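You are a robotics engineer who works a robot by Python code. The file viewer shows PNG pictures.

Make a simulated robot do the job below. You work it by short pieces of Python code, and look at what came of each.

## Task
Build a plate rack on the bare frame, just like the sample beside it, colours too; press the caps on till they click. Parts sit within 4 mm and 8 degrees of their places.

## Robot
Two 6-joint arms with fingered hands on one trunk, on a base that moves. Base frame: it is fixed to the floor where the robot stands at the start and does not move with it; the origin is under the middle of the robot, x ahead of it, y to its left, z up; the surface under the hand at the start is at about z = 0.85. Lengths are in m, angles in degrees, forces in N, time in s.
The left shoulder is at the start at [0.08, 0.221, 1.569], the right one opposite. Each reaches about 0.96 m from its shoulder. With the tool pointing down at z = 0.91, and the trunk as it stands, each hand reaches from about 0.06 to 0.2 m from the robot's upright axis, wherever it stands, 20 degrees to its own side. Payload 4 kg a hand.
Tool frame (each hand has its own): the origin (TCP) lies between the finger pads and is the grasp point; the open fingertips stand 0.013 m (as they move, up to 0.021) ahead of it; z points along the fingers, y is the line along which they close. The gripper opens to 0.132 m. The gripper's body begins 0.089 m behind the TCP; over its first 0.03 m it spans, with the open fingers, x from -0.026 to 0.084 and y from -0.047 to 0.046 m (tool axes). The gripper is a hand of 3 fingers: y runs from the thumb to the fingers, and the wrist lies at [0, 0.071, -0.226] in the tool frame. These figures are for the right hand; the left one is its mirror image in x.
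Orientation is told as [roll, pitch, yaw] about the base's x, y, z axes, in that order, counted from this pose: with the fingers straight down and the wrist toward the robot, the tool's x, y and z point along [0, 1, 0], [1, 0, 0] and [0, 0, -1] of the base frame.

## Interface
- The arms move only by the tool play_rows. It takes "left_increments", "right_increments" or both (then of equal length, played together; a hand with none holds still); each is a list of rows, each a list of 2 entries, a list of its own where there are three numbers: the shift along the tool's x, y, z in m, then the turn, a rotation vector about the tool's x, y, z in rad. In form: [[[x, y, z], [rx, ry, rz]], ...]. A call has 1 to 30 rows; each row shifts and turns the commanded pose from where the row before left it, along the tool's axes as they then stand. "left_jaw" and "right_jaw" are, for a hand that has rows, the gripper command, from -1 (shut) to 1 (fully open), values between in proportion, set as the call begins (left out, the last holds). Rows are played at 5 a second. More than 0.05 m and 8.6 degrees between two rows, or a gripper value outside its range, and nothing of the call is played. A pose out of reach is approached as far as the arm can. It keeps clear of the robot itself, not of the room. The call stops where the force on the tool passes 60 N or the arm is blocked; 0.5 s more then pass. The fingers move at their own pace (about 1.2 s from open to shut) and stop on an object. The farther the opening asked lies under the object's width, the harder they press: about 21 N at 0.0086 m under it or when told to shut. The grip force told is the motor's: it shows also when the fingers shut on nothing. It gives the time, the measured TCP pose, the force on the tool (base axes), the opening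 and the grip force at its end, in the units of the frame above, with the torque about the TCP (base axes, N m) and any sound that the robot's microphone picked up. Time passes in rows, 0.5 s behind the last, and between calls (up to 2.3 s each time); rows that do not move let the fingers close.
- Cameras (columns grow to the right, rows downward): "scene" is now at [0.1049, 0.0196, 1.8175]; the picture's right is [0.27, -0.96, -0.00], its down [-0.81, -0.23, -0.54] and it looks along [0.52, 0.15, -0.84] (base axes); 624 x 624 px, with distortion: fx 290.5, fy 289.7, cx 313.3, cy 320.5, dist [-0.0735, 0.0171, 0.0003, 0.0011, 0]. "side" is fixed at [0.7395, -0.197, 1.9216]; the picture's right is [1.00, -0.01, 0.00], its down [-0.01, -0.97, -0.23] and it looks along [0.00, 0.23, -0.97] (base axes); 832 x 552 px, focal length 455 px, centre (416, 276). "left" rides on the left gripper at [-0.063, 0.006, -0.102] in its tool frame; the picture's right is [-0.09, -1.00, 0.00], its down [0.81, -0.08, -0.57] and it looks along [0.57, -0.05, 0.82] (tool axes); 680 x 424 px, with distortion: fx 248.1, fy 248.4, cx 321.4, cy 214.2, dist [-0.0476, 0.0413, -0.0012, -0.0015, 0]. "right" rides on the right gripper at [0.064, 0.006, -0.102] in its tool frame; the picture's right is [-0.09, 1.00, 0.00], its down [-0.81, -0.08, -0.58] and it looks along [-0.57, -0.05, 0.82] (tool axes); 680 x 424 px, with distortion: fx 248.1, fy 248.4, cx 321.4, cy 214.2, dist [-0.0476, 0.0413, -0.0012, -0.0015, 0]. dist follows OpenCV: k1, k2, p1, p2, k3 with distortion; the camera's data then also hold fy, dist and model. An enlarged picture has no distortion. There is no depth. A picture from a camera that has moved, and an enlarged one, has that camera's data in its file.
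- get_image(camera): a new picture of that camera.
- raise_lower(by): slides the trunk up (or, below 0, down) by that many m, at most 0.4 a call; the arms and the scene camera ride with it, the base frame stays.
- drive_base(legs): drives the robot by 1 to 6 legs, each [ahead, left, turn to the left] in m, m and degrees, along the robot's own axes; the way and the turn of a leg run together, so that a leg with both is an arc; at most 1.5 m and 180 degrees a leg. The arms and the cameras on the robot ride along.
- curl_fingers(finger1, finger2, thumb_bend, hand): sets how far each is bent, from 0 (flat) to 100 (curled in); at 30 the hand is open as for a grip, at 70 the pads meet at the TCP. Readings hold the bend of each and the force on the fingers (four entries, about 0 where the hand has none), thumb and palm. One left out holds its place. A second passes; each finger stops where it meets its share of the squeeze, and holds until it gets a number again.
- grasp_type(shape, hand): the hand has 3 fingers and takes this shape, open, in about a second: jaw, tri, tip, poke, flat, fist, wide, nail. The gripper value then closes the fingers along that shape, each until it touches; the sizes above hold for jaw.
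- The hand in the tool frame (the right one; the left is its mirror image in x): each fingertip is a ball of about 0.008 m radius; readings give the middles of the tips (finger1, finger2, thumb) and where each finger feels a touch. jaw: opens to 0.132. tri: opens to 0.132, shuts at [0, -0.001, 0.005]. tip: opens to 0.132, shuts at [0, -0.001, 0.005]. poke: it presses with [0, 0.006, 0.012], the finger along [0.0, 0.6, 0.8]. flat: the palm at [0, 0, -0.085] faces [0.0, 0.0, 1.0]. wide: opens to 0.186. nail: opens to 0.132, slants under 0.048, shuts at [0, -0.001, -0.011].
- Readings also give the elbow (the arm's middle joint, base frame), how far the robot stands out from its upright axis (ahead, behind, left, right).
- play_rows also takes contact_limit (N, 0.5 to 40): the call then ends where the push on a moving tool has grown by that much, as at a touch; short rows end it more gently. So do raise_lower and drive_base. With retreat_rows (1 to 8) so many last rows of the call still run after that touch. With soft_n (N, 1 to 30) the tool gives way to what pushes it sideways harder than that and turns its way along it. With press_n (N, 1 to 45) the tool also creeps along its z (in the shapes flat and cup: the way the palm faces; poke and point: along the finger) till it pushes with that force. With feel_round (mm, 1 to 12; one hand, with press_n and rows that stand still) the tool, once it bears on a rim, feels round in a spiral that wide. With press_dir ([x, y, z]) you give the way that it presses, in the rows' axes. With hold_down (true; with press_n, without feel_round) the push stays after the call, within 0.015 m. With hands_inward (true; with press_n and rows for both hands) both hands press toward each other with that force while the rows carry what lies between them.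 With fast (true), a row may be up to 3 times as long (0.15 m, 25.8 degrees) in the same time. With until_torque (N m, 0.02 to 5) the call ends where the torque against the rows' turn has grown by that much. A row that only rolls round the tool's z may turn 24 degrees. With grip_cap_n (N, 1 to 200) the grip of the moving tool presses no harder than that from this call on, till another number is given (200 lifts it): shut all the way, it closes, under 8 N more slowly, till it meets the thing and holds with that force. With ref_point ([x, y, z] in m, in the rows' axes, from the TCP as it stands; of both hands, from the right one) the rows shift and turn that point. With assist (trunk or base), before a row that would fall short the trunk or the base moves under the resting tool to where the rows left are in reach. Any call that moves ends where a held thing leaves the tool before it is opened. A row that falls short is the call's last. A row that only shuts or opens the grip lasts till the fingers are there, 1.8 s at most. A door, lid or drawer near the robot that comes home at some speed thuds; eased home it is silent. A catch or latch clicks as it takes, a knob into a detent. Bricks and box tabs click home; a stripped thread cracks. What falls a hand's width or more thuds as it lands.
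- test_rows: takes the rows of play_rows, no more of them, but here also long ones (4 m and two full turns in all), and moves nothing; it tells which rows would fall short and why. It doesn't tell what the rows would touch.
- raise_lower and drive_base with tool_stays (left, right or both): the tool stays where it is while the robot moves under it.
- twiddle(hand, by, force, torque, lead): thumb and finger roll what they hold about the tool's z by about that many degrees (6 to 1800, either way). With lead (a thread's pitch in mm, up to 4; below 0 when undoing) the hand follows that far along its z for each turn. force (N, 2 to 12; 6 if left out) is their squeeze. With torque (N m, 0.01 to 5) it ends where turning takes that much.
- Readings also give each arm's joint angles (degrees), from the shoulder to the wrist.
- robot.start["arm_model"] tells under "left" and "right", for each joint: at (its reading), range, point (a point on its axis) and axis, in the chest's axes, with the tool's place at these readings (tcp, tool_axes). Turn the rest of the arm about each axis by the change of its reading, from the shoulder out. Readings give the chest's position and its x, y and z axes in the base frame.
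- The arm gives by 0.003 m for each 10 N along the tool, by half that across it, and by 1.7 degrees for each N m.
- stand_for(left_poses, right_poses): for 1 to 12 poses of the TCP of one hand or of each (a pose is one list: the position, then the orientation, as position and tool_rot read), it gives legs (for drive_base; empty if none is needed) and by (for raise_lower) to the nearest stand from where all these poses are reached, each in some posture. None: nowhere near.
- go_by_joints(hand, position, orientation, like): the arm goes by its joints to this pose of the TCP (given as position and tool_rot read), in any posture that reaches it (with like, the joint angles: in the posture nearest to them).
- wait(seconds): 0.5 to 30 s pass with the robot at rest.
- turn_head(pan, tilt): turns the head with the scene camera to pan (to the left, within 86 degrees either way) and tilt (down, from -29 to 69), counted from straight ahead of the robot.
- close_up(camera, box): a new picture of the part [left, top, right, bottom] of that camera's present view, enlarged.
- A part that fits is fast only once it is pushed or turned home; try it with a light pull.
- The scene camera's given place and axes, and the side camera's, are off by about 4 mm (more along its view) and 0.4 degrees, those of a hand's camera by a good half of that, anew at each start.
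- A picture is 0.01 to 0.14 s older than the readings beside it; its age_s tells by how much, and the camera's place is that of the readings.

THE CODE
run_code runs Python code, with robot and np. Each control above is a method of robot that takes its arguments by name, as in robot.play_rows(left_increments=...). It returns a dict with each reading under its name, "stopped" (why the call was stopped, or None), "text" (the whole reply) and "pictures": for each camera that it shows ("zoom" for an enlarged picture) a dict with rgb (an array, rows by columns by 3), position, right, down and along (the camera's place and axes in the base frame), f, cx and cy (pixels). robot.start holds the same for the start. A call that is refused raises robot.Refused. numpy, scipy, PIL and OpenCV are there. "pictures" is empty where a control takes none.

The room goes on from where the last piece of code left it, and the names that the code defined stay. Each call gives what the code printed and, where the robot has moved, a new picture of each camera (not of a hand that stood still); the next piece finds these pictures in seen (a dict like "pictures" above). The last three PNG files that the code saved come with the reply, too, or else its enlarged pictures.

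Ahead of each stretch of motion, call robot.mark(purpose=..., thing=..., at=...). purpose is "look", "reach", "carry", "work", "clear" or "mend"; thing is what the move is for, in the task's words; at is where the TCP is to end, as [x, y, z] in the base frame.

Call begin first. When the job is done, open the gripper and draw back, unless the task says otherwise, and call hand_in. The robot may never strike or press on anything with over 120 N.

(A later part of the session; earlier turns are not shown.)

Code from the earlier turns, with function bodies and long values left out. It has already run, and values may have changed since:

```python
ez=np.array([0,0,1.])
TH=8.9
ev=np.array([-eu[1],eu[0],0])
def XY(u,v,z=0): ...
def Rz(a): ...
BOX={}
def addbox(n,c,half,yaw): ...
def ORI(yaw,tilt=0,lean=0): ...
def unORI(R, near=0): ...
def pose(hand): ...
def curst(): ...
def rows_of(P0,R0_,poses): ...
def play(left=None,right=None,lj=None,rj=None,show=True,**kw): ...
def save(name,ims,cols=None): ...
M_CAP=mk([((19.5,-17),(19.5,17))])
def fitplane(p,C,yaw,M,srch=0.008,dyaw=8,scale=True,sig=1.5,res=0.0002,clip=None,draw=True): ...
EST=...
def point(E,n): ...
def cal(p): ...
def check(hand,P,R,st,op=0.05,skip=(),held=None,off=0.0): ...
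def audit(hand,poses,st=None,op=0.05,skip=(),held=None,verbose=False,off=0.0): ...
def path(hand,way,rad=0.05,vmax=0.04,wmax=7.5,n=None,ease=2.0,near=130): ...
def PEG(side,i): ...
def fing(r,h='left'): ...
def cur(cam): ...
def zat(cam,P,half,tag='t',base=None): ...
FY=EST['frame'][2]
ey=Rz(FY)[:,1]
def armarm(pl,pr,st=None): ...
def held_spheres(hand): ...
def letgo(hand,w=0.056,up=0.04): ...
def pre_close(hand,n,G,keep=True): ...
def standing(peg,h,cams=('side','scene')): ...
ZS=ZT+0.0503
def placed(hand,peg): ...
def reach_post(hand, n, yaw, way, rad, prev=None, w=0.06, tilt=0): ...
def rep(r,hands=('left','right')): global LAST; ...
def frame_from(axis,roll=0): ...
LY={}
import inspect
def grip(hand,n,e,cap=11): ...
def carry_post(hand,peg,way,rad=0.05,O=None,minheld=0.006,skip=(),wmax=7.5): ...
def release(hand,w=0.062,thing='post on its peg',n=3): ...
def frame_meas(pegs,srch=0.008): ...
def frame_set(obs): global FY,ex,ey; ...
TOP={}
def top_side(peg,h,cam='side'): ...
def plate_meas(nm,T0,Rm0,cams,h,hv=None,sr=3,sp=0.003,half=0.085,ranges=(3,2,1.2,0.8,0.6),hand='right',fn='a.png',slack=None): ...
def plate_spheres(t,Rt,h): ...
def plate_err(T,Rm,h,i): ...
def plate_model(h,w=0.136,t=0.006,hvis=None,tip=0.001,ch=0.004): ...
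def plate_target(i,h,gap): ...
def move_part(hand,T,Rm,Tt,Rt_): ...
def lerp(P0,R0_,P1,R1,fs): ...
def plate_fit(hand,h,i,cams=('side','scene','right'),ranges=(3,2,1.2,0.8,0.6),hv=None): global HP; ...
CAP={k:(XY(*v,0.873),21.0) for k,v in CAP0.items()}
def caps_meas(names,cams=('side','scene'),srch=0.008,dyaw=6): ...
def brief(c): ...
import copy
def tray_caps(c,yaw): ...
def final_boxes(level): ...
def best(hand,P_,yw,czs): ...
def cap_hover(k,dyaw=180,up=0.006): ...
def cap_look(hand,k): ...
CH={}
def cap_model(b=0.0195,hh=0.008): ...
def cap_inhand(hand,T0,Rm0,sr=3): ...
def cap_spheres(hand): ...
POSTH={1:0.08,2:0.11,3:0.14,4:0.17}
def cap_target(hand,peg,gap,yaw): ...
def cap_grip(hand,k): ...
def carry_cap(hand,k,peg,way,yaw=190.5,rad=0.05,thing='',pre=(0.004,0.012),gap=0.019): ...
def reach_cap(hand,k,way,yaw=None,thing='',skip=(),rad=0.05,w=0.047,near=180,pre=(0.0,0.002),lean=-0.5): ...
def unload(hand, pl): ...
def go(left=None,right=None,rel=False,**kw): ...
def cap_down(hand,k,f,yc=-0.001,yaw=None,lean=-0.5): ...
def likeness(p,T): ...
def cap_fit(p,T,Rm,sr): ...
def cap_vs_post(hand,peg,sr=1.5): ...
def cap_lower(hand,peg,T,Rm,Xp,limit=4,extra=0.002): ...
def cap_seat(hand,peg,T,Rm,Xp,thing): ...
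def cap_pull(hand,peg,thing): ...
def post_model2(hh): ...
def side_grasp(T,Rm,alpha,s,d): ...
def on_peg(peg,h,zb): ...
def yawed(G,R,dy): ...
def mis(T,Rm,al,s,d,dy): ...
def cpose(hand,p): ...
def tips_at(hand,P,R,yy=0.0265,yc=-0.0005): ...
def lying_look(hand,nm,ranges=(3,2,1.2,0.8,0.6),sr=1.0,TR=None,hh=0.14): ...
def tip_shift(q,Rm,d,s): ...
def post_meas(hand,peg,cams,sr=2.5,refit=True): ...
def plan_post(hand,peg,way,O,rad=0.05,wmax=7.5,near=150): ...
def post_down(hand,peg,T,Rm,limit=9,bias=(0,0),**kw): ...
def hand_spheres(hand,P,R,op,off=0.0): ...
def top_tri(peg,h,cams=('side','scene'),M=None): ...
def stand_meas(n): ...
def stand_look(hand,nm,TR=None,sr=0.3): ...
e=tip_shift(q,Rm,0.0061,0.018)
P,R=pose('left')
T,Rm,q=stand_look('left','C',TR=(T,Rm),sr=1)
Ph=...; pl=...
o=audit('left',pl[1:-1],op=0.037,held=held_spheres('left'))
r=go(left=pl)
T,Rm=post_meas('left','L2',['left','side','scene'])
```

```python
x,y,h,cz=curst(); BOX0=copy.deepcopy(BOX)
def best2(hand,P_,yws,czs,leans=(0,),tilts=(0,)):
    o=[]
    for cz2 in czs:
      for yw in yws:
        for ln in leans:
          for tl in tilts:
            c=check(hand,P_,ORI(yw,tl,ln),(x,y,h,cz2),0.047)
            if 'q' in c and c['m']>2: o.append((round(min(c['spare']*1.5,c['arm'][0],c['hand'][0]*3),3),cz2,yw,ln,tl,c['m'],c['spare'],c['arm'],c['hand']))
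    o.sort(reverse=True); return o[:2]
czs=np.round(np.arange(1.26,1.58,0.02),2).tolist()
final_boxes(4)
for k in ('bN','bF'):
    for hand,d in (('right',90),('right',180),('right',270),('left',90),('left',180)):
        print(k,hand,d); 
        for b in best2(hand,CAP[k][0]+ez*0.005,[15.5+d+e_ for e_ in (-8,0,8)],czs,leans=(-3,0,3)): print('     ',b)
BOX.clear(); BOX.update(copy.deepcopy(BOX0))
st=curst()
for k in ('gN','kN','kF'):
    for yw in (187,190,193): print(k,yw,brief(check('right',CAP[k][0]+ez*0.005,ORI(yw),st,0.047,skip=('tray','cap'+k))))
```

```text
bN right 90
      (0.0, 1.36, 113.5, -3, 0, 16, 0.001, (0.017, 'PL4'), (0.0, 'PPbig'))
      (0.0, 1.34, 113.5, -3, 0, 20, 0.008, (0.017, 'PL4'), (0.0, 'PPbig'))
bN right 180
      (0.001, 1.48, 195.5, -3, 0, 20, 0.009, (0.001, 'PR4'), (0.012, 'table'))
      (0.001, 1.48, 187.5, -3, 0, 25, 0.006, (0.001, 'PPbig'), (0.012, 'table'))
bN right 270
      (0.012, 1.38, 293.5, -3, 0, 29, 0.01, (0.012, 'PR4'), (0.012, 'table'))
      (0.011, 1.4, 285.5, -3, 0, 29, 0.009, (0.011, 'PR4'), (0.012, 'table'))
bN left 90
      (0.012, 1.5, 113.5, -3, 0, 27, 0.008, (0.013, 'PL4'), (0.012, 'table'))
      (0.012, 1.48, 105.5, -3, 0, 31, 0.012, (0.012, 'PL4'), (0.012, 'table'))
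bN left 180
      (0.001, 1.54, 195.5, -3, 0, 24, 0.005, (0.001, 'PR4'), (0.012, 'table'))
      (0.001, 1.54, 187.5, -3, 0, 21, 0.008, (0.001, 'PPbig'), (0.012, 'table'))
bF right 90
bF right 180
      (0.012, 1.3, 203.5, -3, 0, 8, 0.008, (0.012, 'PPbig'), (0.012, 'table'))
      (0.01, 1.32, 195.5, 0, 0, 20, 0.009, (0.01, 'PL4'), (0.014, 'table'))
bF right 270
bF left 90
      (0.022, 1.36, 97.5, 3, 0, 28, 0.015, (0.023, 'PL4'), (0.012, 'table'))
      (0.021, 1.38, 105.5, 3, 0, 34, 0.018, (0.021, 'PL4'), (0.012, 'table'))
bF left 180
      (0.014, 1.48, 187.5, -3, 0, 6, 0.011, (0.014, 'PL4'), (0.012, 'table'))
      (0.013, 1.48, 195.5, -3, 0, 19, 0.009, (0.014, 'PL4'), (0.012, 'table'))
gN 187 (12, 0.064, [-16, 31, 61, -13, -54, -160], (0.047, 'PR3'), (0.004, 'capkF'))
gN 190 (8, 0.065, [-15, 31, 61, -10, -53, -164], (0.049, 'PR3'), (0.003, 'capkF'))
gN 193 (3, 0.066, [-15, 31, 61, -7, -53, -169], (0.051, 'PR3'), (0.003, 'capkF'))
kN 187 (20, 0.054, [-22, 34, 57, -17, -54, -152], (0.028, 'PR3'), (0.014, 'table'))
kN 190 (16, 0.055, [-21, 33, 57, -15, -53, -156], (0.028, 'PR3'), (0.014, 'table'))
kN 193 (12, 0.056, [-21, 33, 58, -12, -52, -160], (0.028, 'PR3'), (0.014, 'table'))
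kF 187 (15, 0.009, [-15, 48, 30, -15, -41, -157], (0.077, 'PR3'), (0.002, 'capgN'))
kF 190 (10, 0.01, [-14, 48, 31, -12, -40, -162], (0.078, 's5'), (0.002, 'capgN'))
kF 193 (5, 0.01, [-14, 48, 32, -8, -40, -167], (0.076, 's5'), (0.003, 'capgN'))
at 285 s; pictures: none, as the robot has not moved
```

```python
TF=point(EST,'F'); RF=Rz(EST['F'][2]); TG=point(EST,'G'); RG_=Rz(EST['G'][2]-90)
for cz2 in (1.43,1.47):
  st=(x,y,h,cz2); print('chest',cz2)
  for al in (16,22,28):
    print(al,'F',np.round(unORI(side_grasp(TF,RF,al,0.02,0.006)[1],130)),brief(check('left',*side_grasp(TF,RF,al,0.02,0.006),st,0.057,skip=('F',))))
    print(al,'G',np.round(unORI(side_grasp(TG,RG_,al,0.02,0.006)[1],130)),brief(check('left',*side_grasp(TG,RG_,al,0.02,0.006),st,0.057,skip=('G','F'))))
    for pg in ('R4','L4'): print('    ',pg,brief(check('left',*side_grasp(*on_peg(pg,0.17,ZS),al,0.02,0.006),st,0.057)),brief(check('left',*side_grasp(*on_peg(pg,0.17,ZS+0.06),al,0.02,0.006),st,0.057))[:3])
final_boxes(4); BOX.pop('PPbig')
for cz2 in (1.35,1.39,1.43,1.47):
  st=(x,y,h,cz2); print('chest',cz2)
  for tl,dv in ((-15,0.0),(-25,0.0),(-35,0.0),(-25,-0.015)):
    R=ORI(TH+180,tl); c=check('right',XY(0.7625,0.1735+dv,1.0175-0.02)-R[:,2]*0.0048,R,st,0.022)
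    R2=ORI(FY+180,tl); Pp=(PEG('L',4)+PEG('R',4))/2+ey*dv+ez*(ZS+0.14)-R2[:,2]*0.0048
    b3=brief(check('right',Pp+ez*0.185,R2,st,0.02))
    print('  ',tl,dv,brief(c),'|',brief(check('right',Pp,R2,st,0.02)),'|',b3[:3] if isinstance(b3,tuple) else b3)
BOX.clear(); BOX.update(copy.deepcopy(BOX0))
```

```text
chest 1.43
16 F [164. -16.   0.] (33, 0.155, [13, 26, 89, 13, -74, 139], (0.097, 'PL1'), (0.033, 'big'))
16 G [126. -16.   0.] (20, 0.12, [30, 32, 79, 41, -95, 93], (0.1, 'handle'), (0.036, 'big'))
     R4 (20, 0.223, [-20, 22, 105, 30, -95, 119], (0.06, 'PL1'), (0.038, 'PR3')) (13, 0.239, [-20, 27, 108, 31, -102, 124])
     L4 (9, 0.26, [-1, 17, 113, 41, -106, 108], (0.076, 'PL1'), (0.038, 'PL3')) (2, 0.277, [-1, 23, 116, 43, -113, 115])
22 F [164. -22.   0.] (34, 0.164, [11, 24, 91, 8, -71, 138], (0.089, 'PL1'), (0.031, 'big'))
22 G [126. -22.   0.] (24, 0.139, [30, 28, 84, 41, -91, 89], (0.101, 'handle'), (0.033, 'big'))
     R4 (24, 0.24, [-22, 19, 109, 28, -91, 116], (0.065, 'PL1'), (0.037, 'PR3')) (16, 0.257, [-22, 24, 112, 28, -99, 121])
     L4 (13, 0.278, [-1, 13, 116, 39, -102, 104], (0.087, 'PL1'), (0.037, 'PL3')) (6, 0.297, [-1, 19, 120, 41, -109, 111])
28 F [164. -28.   0.] (35, 0.171, [9, 22, 93, 3, -67, 137], (0.084, 'PL1'), (0.028, 'big'))
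28 G [126. -28.   0.] (28, 0.155, [30, 24, 89, 41, -87, 86], (0.105, 'handle'), (0.03, 'big'))
     R4 (29, 0.255, [-23, 15, 112, 25, -86, 113], (0.076, 'PL1'), (0.037, 'PR3')) (21, 0.274, [-23, 21, 116, 25, -94, 117])
     L4 (18, 0.294, [-1, 10, 120, 38, -97, 100], (0.102, 'PL1'), (0.037, 'PL3')) (11, 0.315, [-1, 16, 124, 39, -104, 106])
chest 1.47
16 F [164. -16.   0.] (35, 0.139, [13, 25, 85, 13, -69, 137], (0.124, 'PL1'), (0.033, 'big'))
16 G [126. -16.   0.] (24, 0.105, [30, 31, 75, 40, -91, 89], (0.1, 'handle'), (0.036, 'big'))
     R4 (25, 0.209, [-20, 19, 102, 30, -90, 116], (0.095, 'PL1'), (0.038, 'PR3')) (18, 0.229, [-20, 24, 106, 31, -97, 121])
     L4 (14, 0.245, [-1, 14, 110, 40, -101, 104], (0.11, 'PL1'), (0.038, 'PL3')) (7, 0.266, [-1, 19, 114, 41, -108, 110])
22 F [164. -22.   0.] (35, 0.147, [11, 22, 87, 8, -65, 137], (0.117, 'PL1'), (0.031, 'big'))
22 G [126. -22.   0.] (28, 0.123, [30, 27, 80, 41, -87, 86], (0.102, 'handle'), (0.033, 'big'))
     R4 (30, 0.225, [-22, 16, 105, 28, -85, 113], (0.101, 'PL1'), (0.037, 'PR3')) (22, 0.247, [-22, 20, 110, 28, -93, 118])
     L4 (18, 0.262, [-1, 10, 113, 39, -97, 100], (0.121, 'PL1'), (0.037, 'PL3')) (11, 0.285, [-1, 15, 118, 40, -104, 106])
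28 F [164. -28.   0.] (35, 0.154, [9, 20, 88, 3, -61, 137], (0.113, 'PL1'), (0.028, 'big'))
28 G [126. -28.   0.] (32, 0.138, [30, 23, 84, 41, -83, 82], (0.107, 'handle'), (0.03, 'big'))
     R4 (35, 0.238, [-23, 13, 108, 25, -80, 111], (0.11, 'PL1'), (0.037, 'PR3')) (26, 0.262, [-23, 17, 113, 25, -89, 115])
     L4 (24, 0.276, [-1, 7, 116, 38, -91, 96], (0.135, 'PL1'), (0.037, 'PL3')) (16, 0.302, [-1, 12, 121, 38, -99, 102])
chest 1.35
   -15 0.0 -0.001 | (19, 0.215, [-27, 32, 103, -5, -93, -153], (0.033, 'PR1'), (0.031, 'PR4')) | (2, 0.213, [-27, 53, 103, -5, -113, -154])
   -25 0.0 (40, 0.024, [-50, 58, 42, -18, -57, -119], (0.116, 'PL3'), (0.097, 'holder')) | (23, 0.226, [-23, 29, 106, 5, -88, -149], (0.04, 's1'), (0.025, 'PR4')) | (5, 0.229, [-23, 50, 106, 5, -110, -147])
   -35 0.0 (51, 0.045, [-48, 51, 53, -11, -54, -118], (0.085, 'PR1'), (0.086, 'PL4')) | (26, 0.232, [-19, 25, 107, 14, -83, -146], (0.038, 's1'), (0.013, 'PR4')) | (10, 0.243, [-19, 46, 109, 15, -105, -140])
   -25 -0.015 (46, 0.035, [-49, 55, 48, -17, -60, -121], (0.108, 'PL3'), (0.083, 'PL4')) | (22, 0.231, [-21, 28, 107, 6, -89, -150], (0.04, 's1'), (0.013, 'PR4')) | (4, 0.234, [-21, 50, 107, 7, -111, -148])
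chest 1.39
   -15 0.0 -0.009 | (20, 0.207, [-27, 28, 101, -5, -87, -152], (0.061, 's1'), (0.031, 'PR4')) | (5, 0.219, [-27, 48, 104, -5, -110, -154])
   -25 0.0 (34, 0.015, [-50, 58, 36, -20, -51, -116], (0.13, 'PL3'), (0.097, 'holder')) | (22, 0.217, [-23, 25, 103, 5, -83, -150], (0.064, 's1'), (0.025, 'PR4')) | (9, 0.234, [-23, 45, 107, 5, -106, -147])
   -35 0.0 (46, 0.034, [-48, 50, 48, -12, -48, -117], (0.096, 'PL3'), (0.086, 'PL4')) | (24, 0.221, [-19, 22, 104, 15, -77, -148], (0.062, 's1'), (0.013, 'PR4')) | (14, 0.246, [-19, 41, 110, 15, -101, -142])
   -25 -0.015 (41, 0.026, [-49, 54, 43, -18, -54, -119], (0.12, 'PL3'), (0.083, 'PL4')) | (21, 0.221, [-21, 24, 105, 6, -83, -151], (0.065, 's1'), (0.013, 'PR4')) | (8, 0.239, [-21, 44, 108, 6, -107, -148])
chest 1.43
   -15 0.0 -0.019 | (20, 0.195, [-27, 25, 99, -5, -82, -152], (0.088, 's1'), (0.031, 'PR4')) | (10, 0.222, [-27, 43, 105, -5, -105, -154])
   -25 0.0 (22, 0.004, [-50, 60, 24, -23, -43, -112], (0.142, 'PL4'), (0.097, 'holder')) | (22, 0.204, [-23, 22, 101, 5, -77, -150], (0.091, 's1'), (0.025, 'PR4')) | (13, 0.236, [-23, 40, 108, 5, -102, -148])
   -35 0.0 (38, 0.021, [-48, 51, 40, -14, -41, -114], (0.105, 'PL4'), (0.086, 'PL4')) | (23, 0.207, [-19, 19, 101, 15, -72, -149], (0.086, 's1'), (0.013, 'PR4')) | (18, 0.247, [-19, 36, 110, 14, -97, -143])
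   -25 -0.015 (33, 0.014, [-49, 55, 35, -20, -47, -116], (0.132, 'PL4'), (0.083, 'PL4')) | (21, 0.209, [-21, 21, 102, 6, -78, -151], (0.092, 's1'), (0.013, 'PR4')) | (13, 0.241, [-21, 39, 109, 6, -102, -149])
chest 1.47
   -15 0.0 -0.032 | (21, 0.181, [-27, 22, 95, -5, -76, -151], (0.116, 's1'), (0.031, 'PR4')) | (14, 0.222, [-27, 38, 105, -5, -101, -153])
   -25 0.0 -0.01 | (21, 0.189, [-23, 20, 97, 5, -71, -151], (0.119, 's1'), (0.025, 'PR4')) | (18, 0.235, [-23, 35, 108, 5, -97, -148])
   -35 0.0 (25, 0.006, [-48, 54, 27, -18, -32, -110], (0.105, 'PL4'), (0.086, 'PL4')) | (21, 0.19, [-19, 17, 97, 16, -66, -151], (0.11, 's1'), (0.013, 'PR4')) | (23, 0.244, [-19, 32, 109, 14, -92, -144])
   -25 -0.015 (15, 0.001, [-49, 61, 17, -26, -36, -108], (0.132, 'PL4'), (0.083, 'PL4')) | (20, 0.193, [-21, 19, 98, 7, -72, -152], (0.118, 's1'), (0.013, 'PR4')) | (17, 0.24, [-21, 35, 109, 6, -98, -149])
at 285 s; pictures: none, as the robot has not moved
```

```python
st=curst(); LY['F']=(TF,RF); LY['G']=(TG,RG_)
GF,RGF=side_grasp(TF,RF,21,0.02,0.006); oF=tuple(unORI(RGF,150))
P,R=pose('left'); o0=tuple(unORI(R,100))
pl=path('left',[(P+ez*0.05,(101,-18,0)),(XY(0.64,0.03,1.062),(120,-22,0)),(GF+ez*0.062+ev*0.0,oF)],rad=0.03,n=13,ease=3,near=100)
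Pr,Rr=pose('right'); Ph,oh=cap_hover('gN'); oh=(190,0,-0.5)
pr=path('right',[(XY(0.845,-0.31,1.06),(185,0,0)),(Ph+ez*0.05,oh),(Ph,oh)],rad=0.05,n=13,ease=3,near=180)
o=audit('left',pl[1:],op=0.057); o2=audit('right',pr,op=0.047)
prs=[(PEG('L',i)+ez*(ZS+POSTH[i]+0.035),ORI(190.5)) for i in (2,3)]+[(XY(0.72,-0.16,1.085),ORI(190))]
print(armarm(pl,pr),armarm(pl[-1:],prs),max(np.linalg.norm(a[0]) for a in rows_of(P,R,pl)))
assert not o['bad'] and not o2['bad'] and o['hand'][0]>0.004 and o2['hand'][0]>0.004 and armarm(pl[-1:],prs)>0.03
robot.mark(purpose='reach',thing='green cap',at=(Ph-ez*0.014).tolist())
r=go(left=pl,right=pr); fing(r,'right')
f=cap_look('right','gN')
im=top_side('L2',0.11); Y,yw,ims=top_tri('L2',0.11); save('b.png',ims)
```

```text
left {'n': 12, 'bad': [], 'spare': 0.184, 'm': (7, 1, [0, -7, 140, 39, -105, 111]), 'arm': (0.09, 'PL1', 8), 'hand': (0.008, 'PL2', 0)}
right {'n': 13, 'bad': [], 'spare': 0.07, 'm': (6, 7, [-15, 32, 80, -10, -73, -166]), 'arm': (0.046, 's2', 0), 'hand': (0.009, 'capgN', 12)}
0.216 0.056 0.0404429652668152
t 288.0 stop: None | chest z 1.429
  left [0.8262 0.2708 1.0683] ori [163.3 -21.2  -0.5] F [-0.2, -0.6, -1.0] M [0.0, -0.02, -0.01] w 0.0573 g 0.1 q [ 11  28  97   8 -81 139]
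  right [ 0.8972 -0.1586  0.8905] ori [189.7   0.1  -0.6] F [-0.1, 0.3, -0.6] M [-0.01, -0.01, -0.01] w 0.0474 g 0.1 q [ -15   30   65  -10  -57 -164]
  bend [56.0, 56.0, 56.0] ff [0.1, 0.0, 0.1, 0.1, 0.1, 0.0] tips [[0.0115, 0.0311, 0.0053], [-0.0116, 0.0315, 0.0055], [-0.0004, -0.032, 0.0044]] touch None
  cap seen [-4.6  0.9  0. ] s 1.021 yaw 14.9 in tool [-0.0005  0.0047  0.0175]
L2 side off along/across [-0.27  0.3 ] yaw 0.05 score 5.82
L2 top off along/across/up mm [-0.2  0.2  0.5] yaw [0.  0.1] [0.0, 0.0]
at 288 s; pictures: scene, right, left, side, a.png, b.png
```

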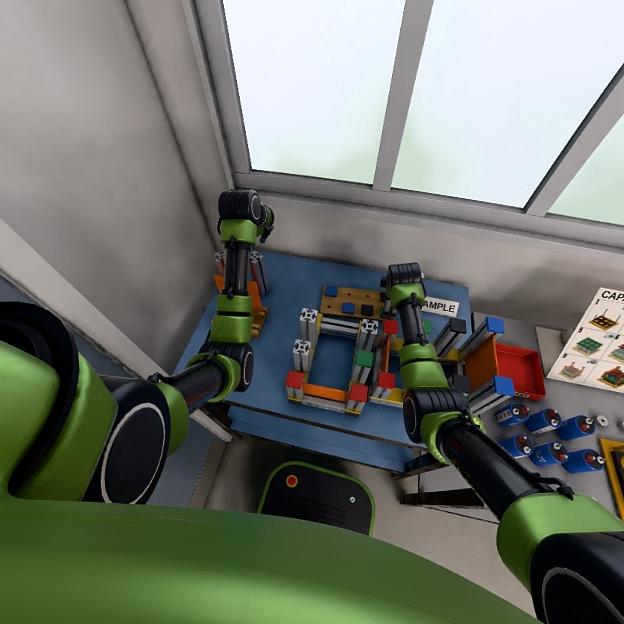

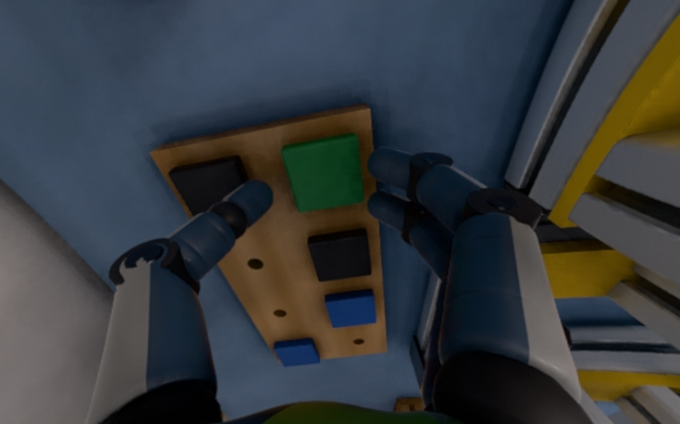

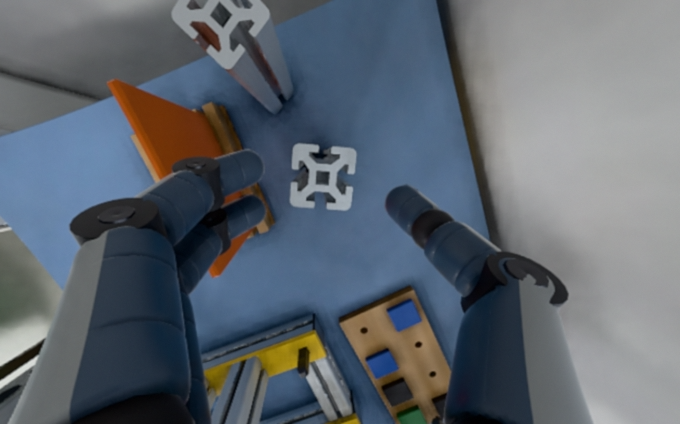

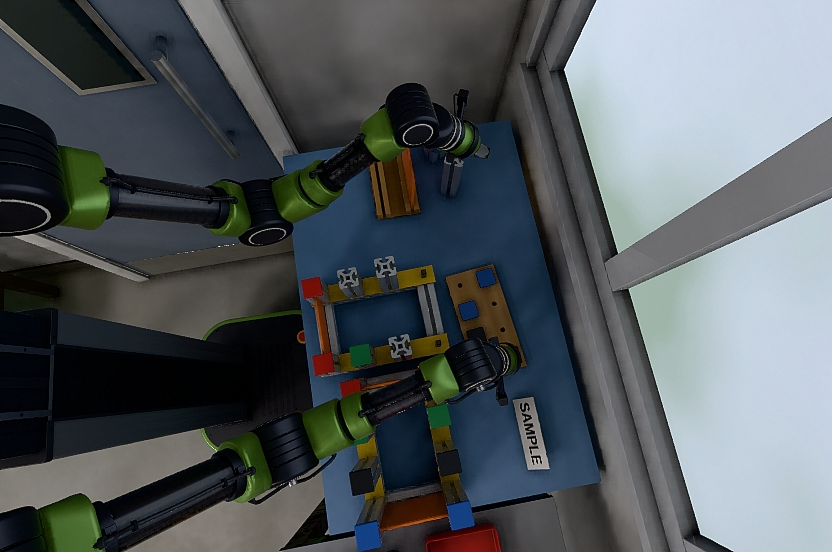

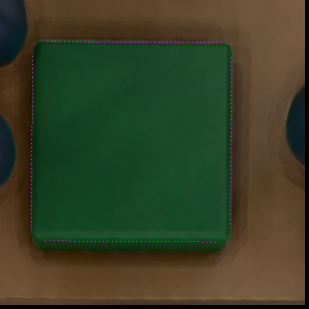

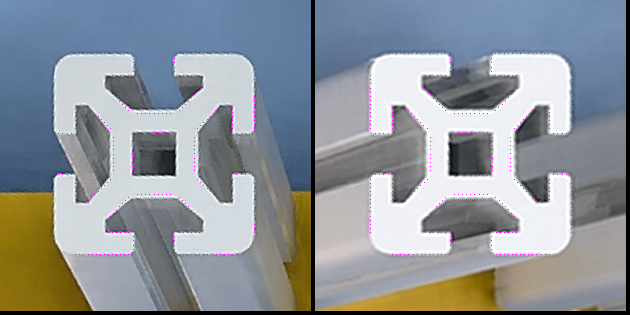

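```python
def cap_look(hand,k,srch=0.007):
    X,yw=CAP[k]; p=cal(zat(hand,X,0.04)); f=fitplane(p,X,yw,M_CAP,srch=srch,dyaw=4); save('a.png',[f['im']])
    Pc,R=cpose(hand,p); print('  cap seen',np.round((f['X']-X)*1e3,1),'s %.3f yaw %.1f'%(f['s'],f['yaw']),'in tool',R.T@(f['X']-Pc))
    CAP[k]=(f['X'].copy(),f['yaw']); d=pose(hand)[0]-Pc; f['X']=f['X']+np.array([d[0],d[1],0]); return f
def cap_inhand(hand,T0,Rm0,sr=3):
    p=cal(zat(hand,T0,0.04)); P,R=cpose(hand,p); T,Rm,ims=cap_fit(p,T0,Rm0,sr); save('a.png',ims)
    CH[hand]=(R.T@(T-P),R.T@Rm); print('  cap in tool',CH[hand][0],'tilt',np.round(np.degrees(Rm[:2,2]),1),'yaw %.1f'%np.degrees(np.arctan2(Rm[1,0],Rm[0,0])))
s=inspect.getsource(cap_vs_post).replace("P,R=pose(hand); t,Rt=CH[hand]","P,R=cpose(hand,cur(hand)); t,Rt=CH[hand]").replace("    T,Rm,ims=cap_fit(p,T,Rm,sr)","    P,R=cpose(hand,p); T=P+R@t; T,Rm,ims=cap_fit(p,T,Rm,sr)"); exec(s)
f=cap_look('right','gN')
cap_down('right','gN',f,yaw=192,lean=0); cap_grip('right','gN')
```

```text
cap seen [-4.6  0.9  0. ] s 1.021 yaw 14.9 in tool [-0.0006  0.0035  0.0186]
t 289.3 stop: None | chest z 1.429
  right [ 0.8917 -0.159   0.8776] ori [192.1   0.1   0.2] F [0.2, 0.5, 1.3] M [0.0, -0.04, -0.01] w 0.0474 g 0.1 q [ -15   29   65   -8  -55 -167]
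  bend [56.0, 56.0, 56.0] ff [0.0, 0.0, 0.0, 0.0, 1.6, 0.1] tips [[0.0115, 0.0311, 0.0053], [-0.0116, 0.0315, 0.0055], [-0.0004, -0.032, 0.0044]] touch [None, None, [0.0004, -0.0347, 0.0143]]
  down 12.9 of 13.0
t 290.7 stop: None | chest z 1.4287
  right [ 0.8917 -0.159   0.8773] ori [192.2   0.1   0.1] F [-0.3, 0.9, 4.6] M [-0.02, 0.07, 0.04] w 0.0383 g 9.6 q [ -15   29   65   -8  -54 -167]
  bend [59.0, 58.0, 59.0] ff [4.7, 4.4, 0.1, 0.0, 9.0, 0.1] tips [[0.0119, 0.0266, 0.0049], [-0.0121, 0.0283, 0.0056], [0.0005, -0.0266, 0.0027]] touch [[0.0084, 0.0243, 0.0102], [-0.0153, 0.0249, 0.0116], [0.0007, -0.0208, 0.0058]]
  fit n [99] median mm 0.06 shifts [[0.0, 0.0, -0.0]]
  fit n [100] median mm 0.08 shifts [[-0.0, -0.0, 0.0]]
  cap in tool [-0.0014  0.      0.0051] tilt [ 0.  -0.2] yaw 15.1
at 291 s; pictures: scene, right, side, a.png
```

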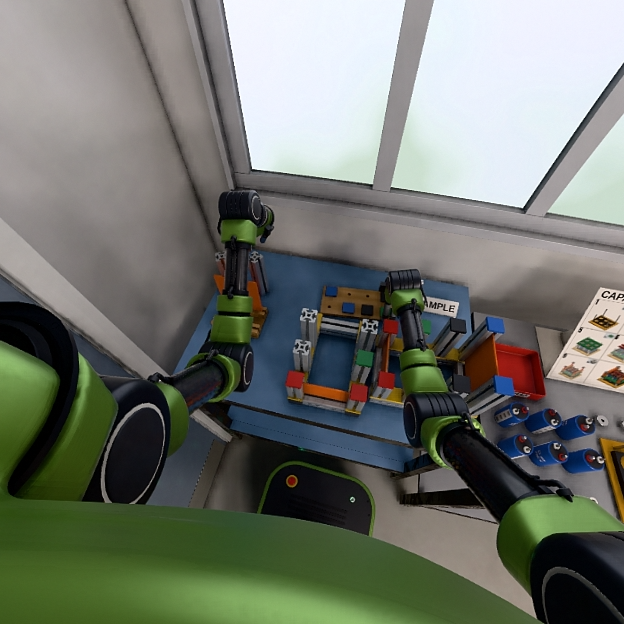

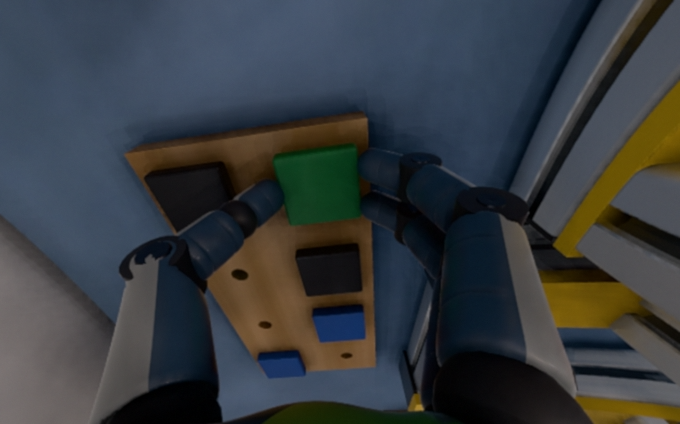

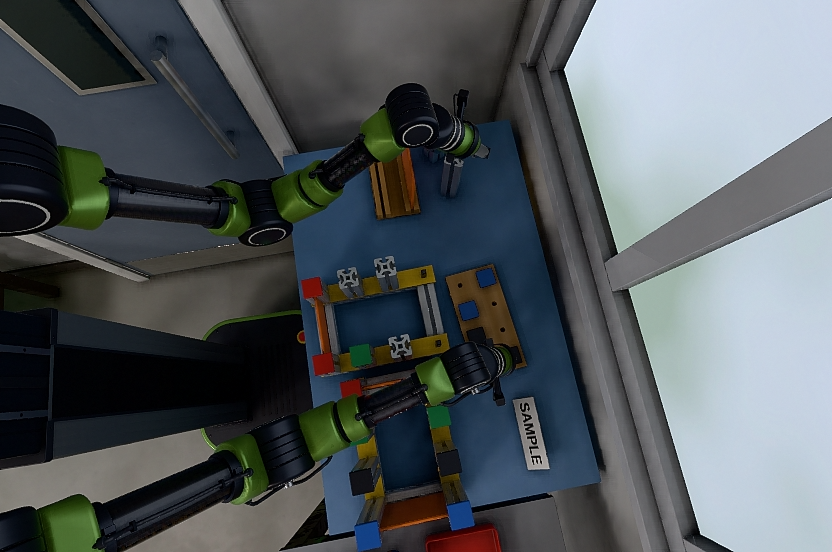

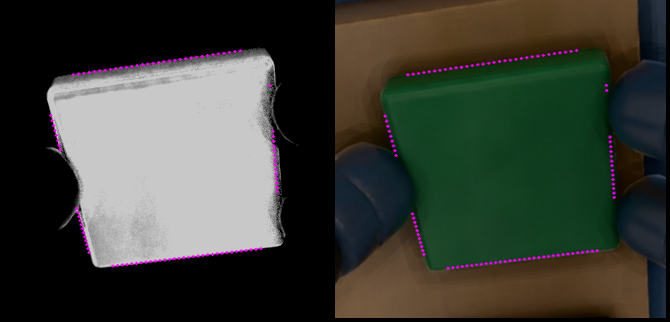

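```python
def cap_lift(hand,peg,thing):
    P,R=pose(hand); robot.mark(purpose='carry',thing=thing+' cap to its post',at=(TOP[peg][0]+ez*0.012).tolist())
    r=play(**{hand:[(P+ez*0.003,R),(P+ez*0.0055,R),(P+ez*0.01,R)]}); fing(r,hand); z0=CH[hand][0][2]
    P,R=cpose(hand,cur(hand)); cap_inhand(hand,P+R@CH[hand][0],R@CH[hand][1],sr=4)
    if not (r[hand+'_grip_width']>0.034 and CH[hand][0][2]<0.0072): print('POOR HOLD'); raise SystemExit
cap_lift('right','L2','green')
T,Rm,Xp=carry_cap('right','gN','L2',lambda P,Ph,o0,oh:[(P+ez*0.11+ev*0.02,o0),(XY(0.76,-0.165,1.06),oh),(XY(0.62,-0.155,1.06),oh),(Ph+ez*0.012-ey*0.025,oh)],thing='green',yaw=187.5,pre=(0.008,),rad=0.04,gap=0.02)
```

```text
t 291.6 stop: None | chest z 1.4287
  right [ 0.8912 -0.1602  0.8862] ori [192.2   0.1   0.1] F [0.5, -0.3, -0.6] M [-0.01, -0.02, -0.01] w 0.0377 g 10.3 q [ -15   29   67   -8  -56 -168]
  bend [59.0, 59.0, 59.0] ff [3.9, 3.9, 0.1, 0.1, 7.8, 0.0] tips [[0.0121, 0.0267, 0.0043], [-0.0121, 0.0273, 0.0048], [0.0005, -0.0266, 0.0027]] touch [[0.0111, 0.0201, 0.0043], [-0.0114, 0.0211, 0.0044], [0.0001, -0.0204, 0.0047]]
  fit n [97] median mm 0.02 shifts [[-0.0, -0.0, 0.0]]
  fit n [98] median mm 0.03 shifts [[0.0, -0.0, 0.0]]
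  cap in tool [-0.0003  0.0007  0.0039] tilt [-0.4  1. ] yaw 14.8
right {'n': 14, 'bad': [], 'spare': 0.091, 'm': (4, 0, [-16, 30, 70, -8, -61, -168]), 'arm': (0.066, 's2', 0), 'hand': (0.02, 'PL2', 13), 'held': (0.005, 'PL2', 13)}
  armarm 0.058
t 295.3 stop: None | chest z 1.4296
  right [0.6023 0.014  1.0445] ori [187.9  -0.9  -0.2] F [-0.6, 0.4, 0.0] M [0.01, 0.01, -0.02] w 0.0373 g 9.7 q [ -52   19  109  -30  -99 -141]
  bend [59.0, 59.0, 59.0] ff [3.6, 3.9, 0.0, 0.0, 7.2, 0.1] tips [[0.0121, 0.0267, 0.0043], [-0.0121, 0.0273, 0.0048], [0.0005, -0.0266, 0.0027]] touch [[0.0113, 0.0196, 0.0058], [-0.0112, 0.0208, 0.0061], [0.0003, -0.0203, 0.0045]]
  fit n [96] median mm 0.02 shifts [[0.0, 0.0, -0.0]]
  fit n [96] median mm 0.02 shifts [[0.0, -0.0, 0.0]]
  fit n [222] median mm 0.04 shifts [[-0.0, 0.0, 0.0]]
  post seen [-0.9  0.7  0.8] | stub off along/across [2.34 0.42] gap 20.5 rot [-0.3  0.5 -0.5] in tool [-0.0003  0.0005  0.0044]
at 295 s; pictures: scene, right, side, a.png
```

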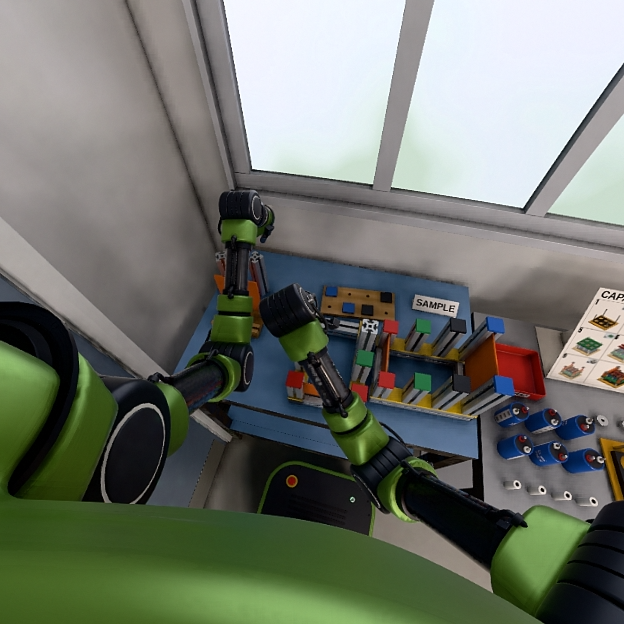

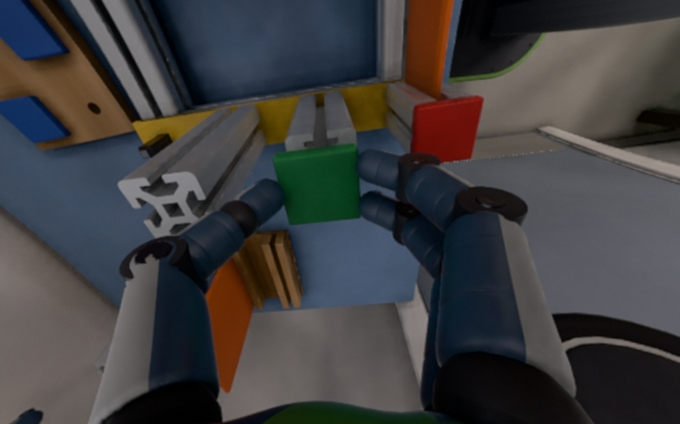

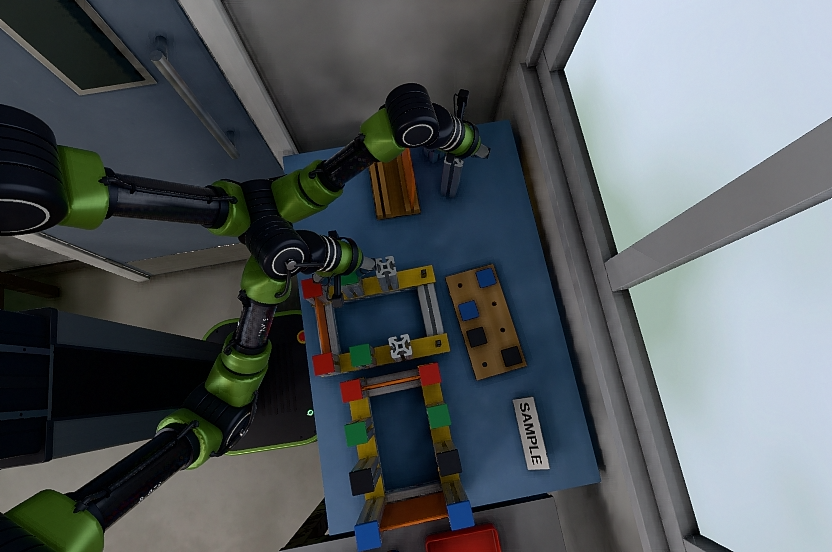

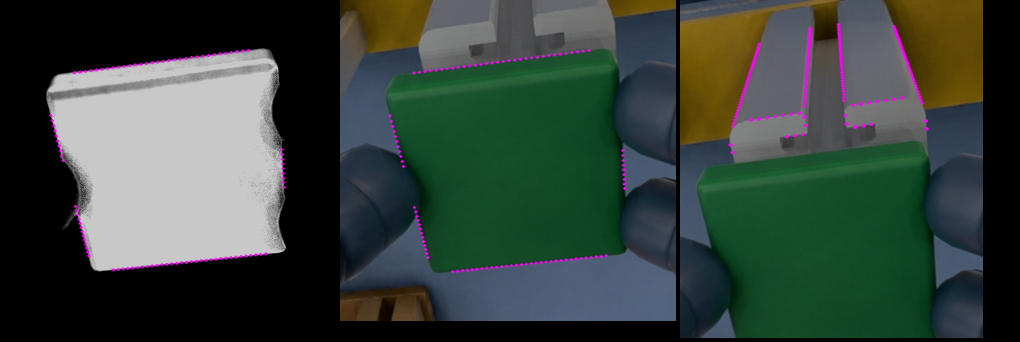

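```python
cap_seat('right','L2',T,Rm,Xp,'green')
CAP.pop('gN',None); 
for k in ('rN','gF'): CAP.pop(k,None)
caps_meas(list(CAP),srch=0.006,dyaw=4)
for k in CAP: addbox('cap'+k,CAP[k][0]-ez*0.004,[0.02,0.02,0.004],CAP[k][1])
```

```text
t 297.4 stop: None | chest z 1.4296
  right [0.5992 0.012  1.025 ] ori [188.3  -1.4   0.2] F [1.7, 0.7, 0.8] M [-0.01, -0.02, 0.03] w 0.0376 g 10.5 q [ -52   17  109  -30  -96 -139]
  bend [60.0, 59.0, 59.0] ff [3.7, 3.8, 0.0, 0.0, 8.5, 0.1] tips [[0.0119, 0.0263, 0.0043], [-0.0121, 0.0273, 0.0048], [0.0005, -0.0266, 0.0027]] touch [[0.011, 0.0193, 0.0056], [-0.0124, 0.0213, 0.0051], [-0.0002, -0.0198, 0.0056]]
  down 19.5 of 20.5
t 298.4 stop: None | chest z 1.4289
  right [0.599  0.0122 1.0232] ori [188.3  -1.5   0.3] F [1.8, 0.7, 14.5] M [-0.02, -0.02, 0.02] w 0.0377 g 12.6 q [ -52   17  109  -30  -96 -139]
  extra {'heard': 'snap'}
  bend [60.0, 59.0, 59.0] ff [5.9, 5.9, 0.0, 0.0, 13.4, 0.0] tips [[0.0117, 0.0245, 0.0045], [-0.0119, 0.026, 0.0056], [0.0005, -0.0266, 0.0027]] touch [[0.0108, 0.0187, 0.0042], [-0.0127, 0.0203, 0.0057], [0.0004, -0.0198, 0.003]]
t 299.3 stop: None | chest z 1.4282
  right [0.5978 0.012  1.0247] ori [188.4  -1.4   0.1] F [1.8, 0.2, -1.8] M [0.0, -0.13, 0.01] w 0.038 g 9.6 q [ -53   17  109  -30  -97 -139]
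t 299.9 stop: None | chest z 1.4284
  right [0.5994 0.0108 1.0247] ori [188.4  -1.6   0.3] F [1.6, 1.6, 1.3] M [-0.01, -0.1, 0.0] w 0.0378 g 10.2 q [ -52   17  109  -30  -96 -139]
bN [ 0.8446 -0.1706  0.8745] [0.0004, 0.0004] [15.5 15.5] side only [ 0.8447 -0.1707  0.873 ]
kN [ 0.8526 -0.2335  0.873 ] [0.0002, 0.0002] [15.5 15.5] side only [ 0.8526 -0.2336  0.873 ]
bF [ 0.9015 -0.0998  0.8727] [0.0005, 0.0005] [15.4 15.7] side only [ 0.9014 -0.1002  0.873 ]
kF [ 0.922  -0.2896  0.8727] [0.0005, 0.0005] [15.5 15.9] side only [ 0.9219 -0.29    0.873 ]
at 300 s; pictures: scene, right, side, b.png, a.png
```

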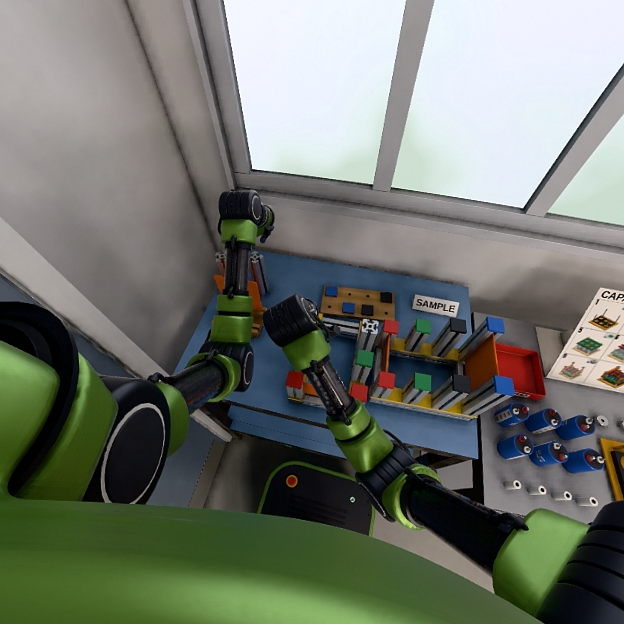

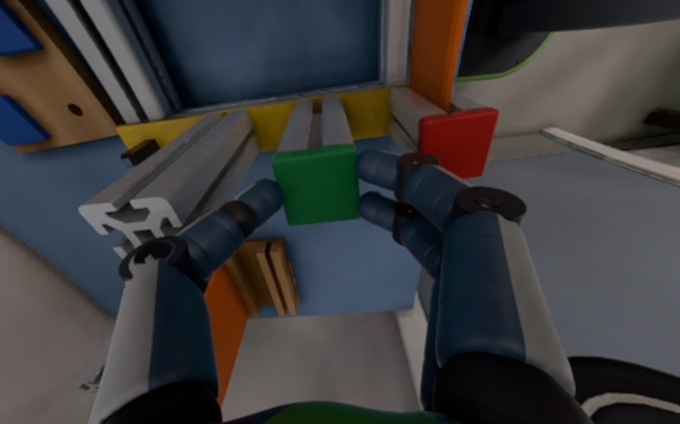

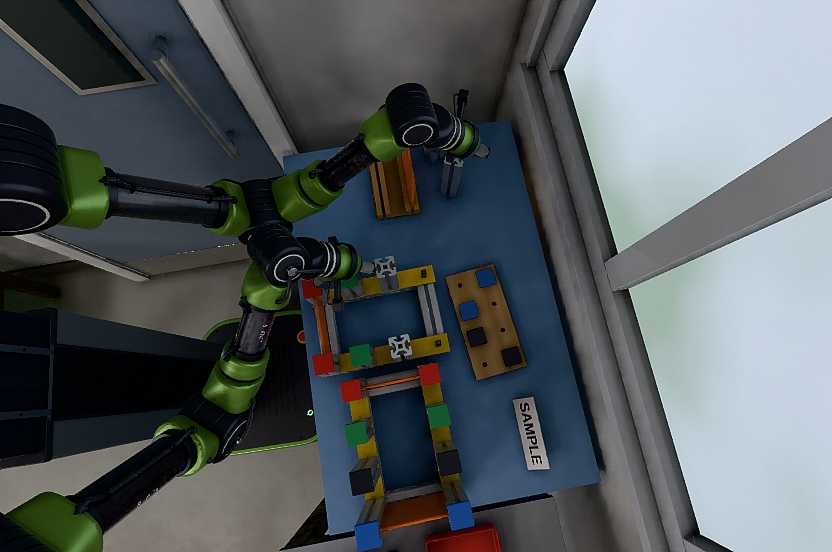

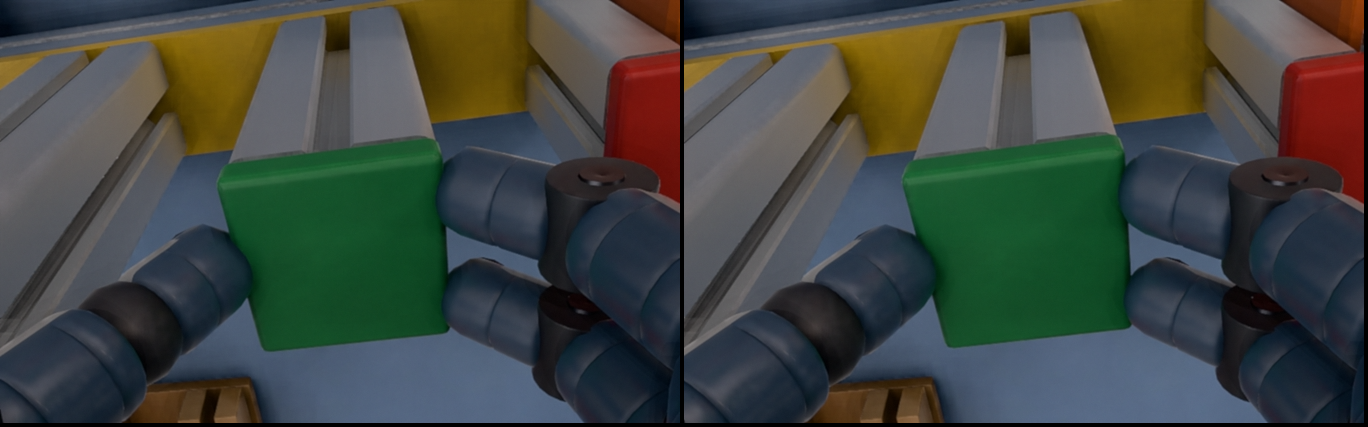

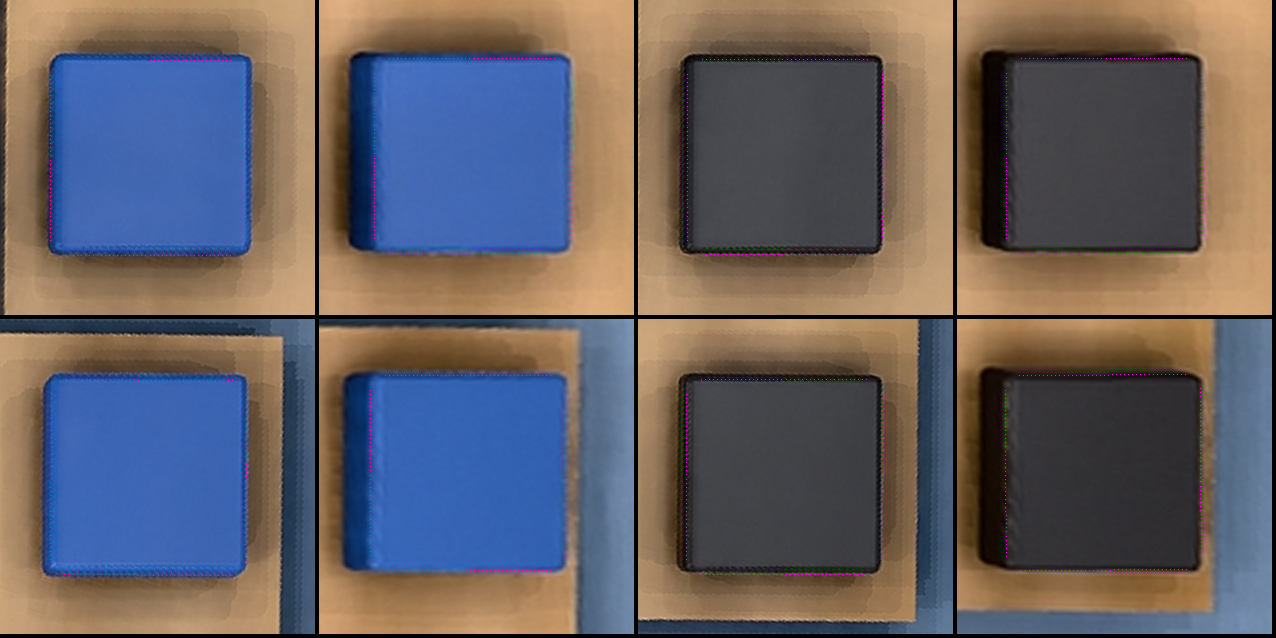

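```python
print(check('right',*pose('right'),curst(),0.047,skip=('PL2',)))
f=reach_cap('right','kN',lambda P,Ph,o0,oh:[(P+ez*0.04-ey*0.004,o0),(XY(0.64,-0.14,1.075),oh),(XY(0.78,-0.2,1.06),oh),(Ph+ez*0.08,oh)],yaw=194,thing='black',lean=-0.3,rad=0.04)
cap_down('right','kN',f,yaw=195,lean=-0.3); cap_grip('right','kN')
```

```text
{'ok': True, 'spare': 0.24, 'm': 19, 'q': [-52, 17, 109, -29, -96, -139], 'arm': (0.125, 'PR1'), 'hand': (0.009, 'PL3')}
right {'n': 13, 'bad': [], 'spare': 0.064, 'm': (7, 8, [-22, 32, 79, -10, -73, -165]), 'arm': (0.037, 'PR3', 12), 'hand': (0.009, 'capkN', 12)}
  at grip {'ok': True, 'spare': 0.057, 'm': 10, 'q': [-21, 33, 58, -11, -53, -162], 'arm': (0.027, 'PR3'), 'hand': (0.012, 'table')}
  armarm 0.061
t 304.3 stop: None | chest z 1.4283
  right [ 0.8774 -0.0987  0.8909] ori [194.    0.5  -0.4] F [0.0, -0.5, -0.3] M [0.03, 0.01, -0.01] w 0.0472 g 0.1 q [ -21   32   63  -12  -56 -162]
  bend [56.0, 56.0, 56.0] ff [0.0, 0.0, 0.0, 0.1, 0.0, 0.1] tips [[0.0115, 0.0311, 0.0051], [-0.0118, 0.0314, 0.0053], [-0.0004, -0.0321, 0.0034]] touch None
  cap seen [-1.8  1.4  0. ] s 1.001 yaw 15.1 in tool [-0.0014  0.0001  0.0185]
t 305.8 stop: None | chest z 1.4283
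  right [ 0.8772 -0.0978  0.8783] ori [195.1  -0.2   0.2] F [0.3, 0.7, 1.6] M [0.03, -0.03, -0.03] w 0.0472 g 0.1 q [ -21   31   61  -11  -54 -163]
  bend [56.0, 56.0, 56.0] ff [0.0, 0.0, 0.0, 0.0, 1.4, 0.1] tips [[0.0115, 0.0311, 0.0051], [-0.0118, 0.0314, 0.0053], [-0.0004, -0.0321, 0.0034]] touch [None, None, [0.0009, -0.0345, 0.0142]]
  down 12.6 of 13.4
t 307.3 stop: None | chest z 1.429
  right [ 0.8773 -0.098   0.8787] ori [195.   -0.1   0.2] F [-0.4, 0.1, 2.5] M [0.01, 0.07, -0.02] w 0.0366 g 10.3 q [ -21   31   61  -11  -54 -163]
  bend [58.0, 58.0, 60.0] ff [4.4, 5.7, 0.1, 0.0, 9.4, 0.1] tips [[0.012, 0.028, 0.0054], [-0.0121, 0.0286, 0.0047], [0.0005, -0.0239, 0.0035]] touch [[0.012, 0.0223, 0.006], [-0.008, 0.0257, 0.0107], [0.0001, -0.0185, 0.005]]
  fit n [96] median mm 0.03 shifts [[0.0, 0.0, -0.0]]
  fit n [95] median mm 0.02 shifts [[-0.0, -0.0, 0.0]]
  cap in tool [-0.0005  0.0024  0.0053] tilt [-0.   0.1] yaw 15.1
at 307 s; pictures: scene, right, side, a.png
```

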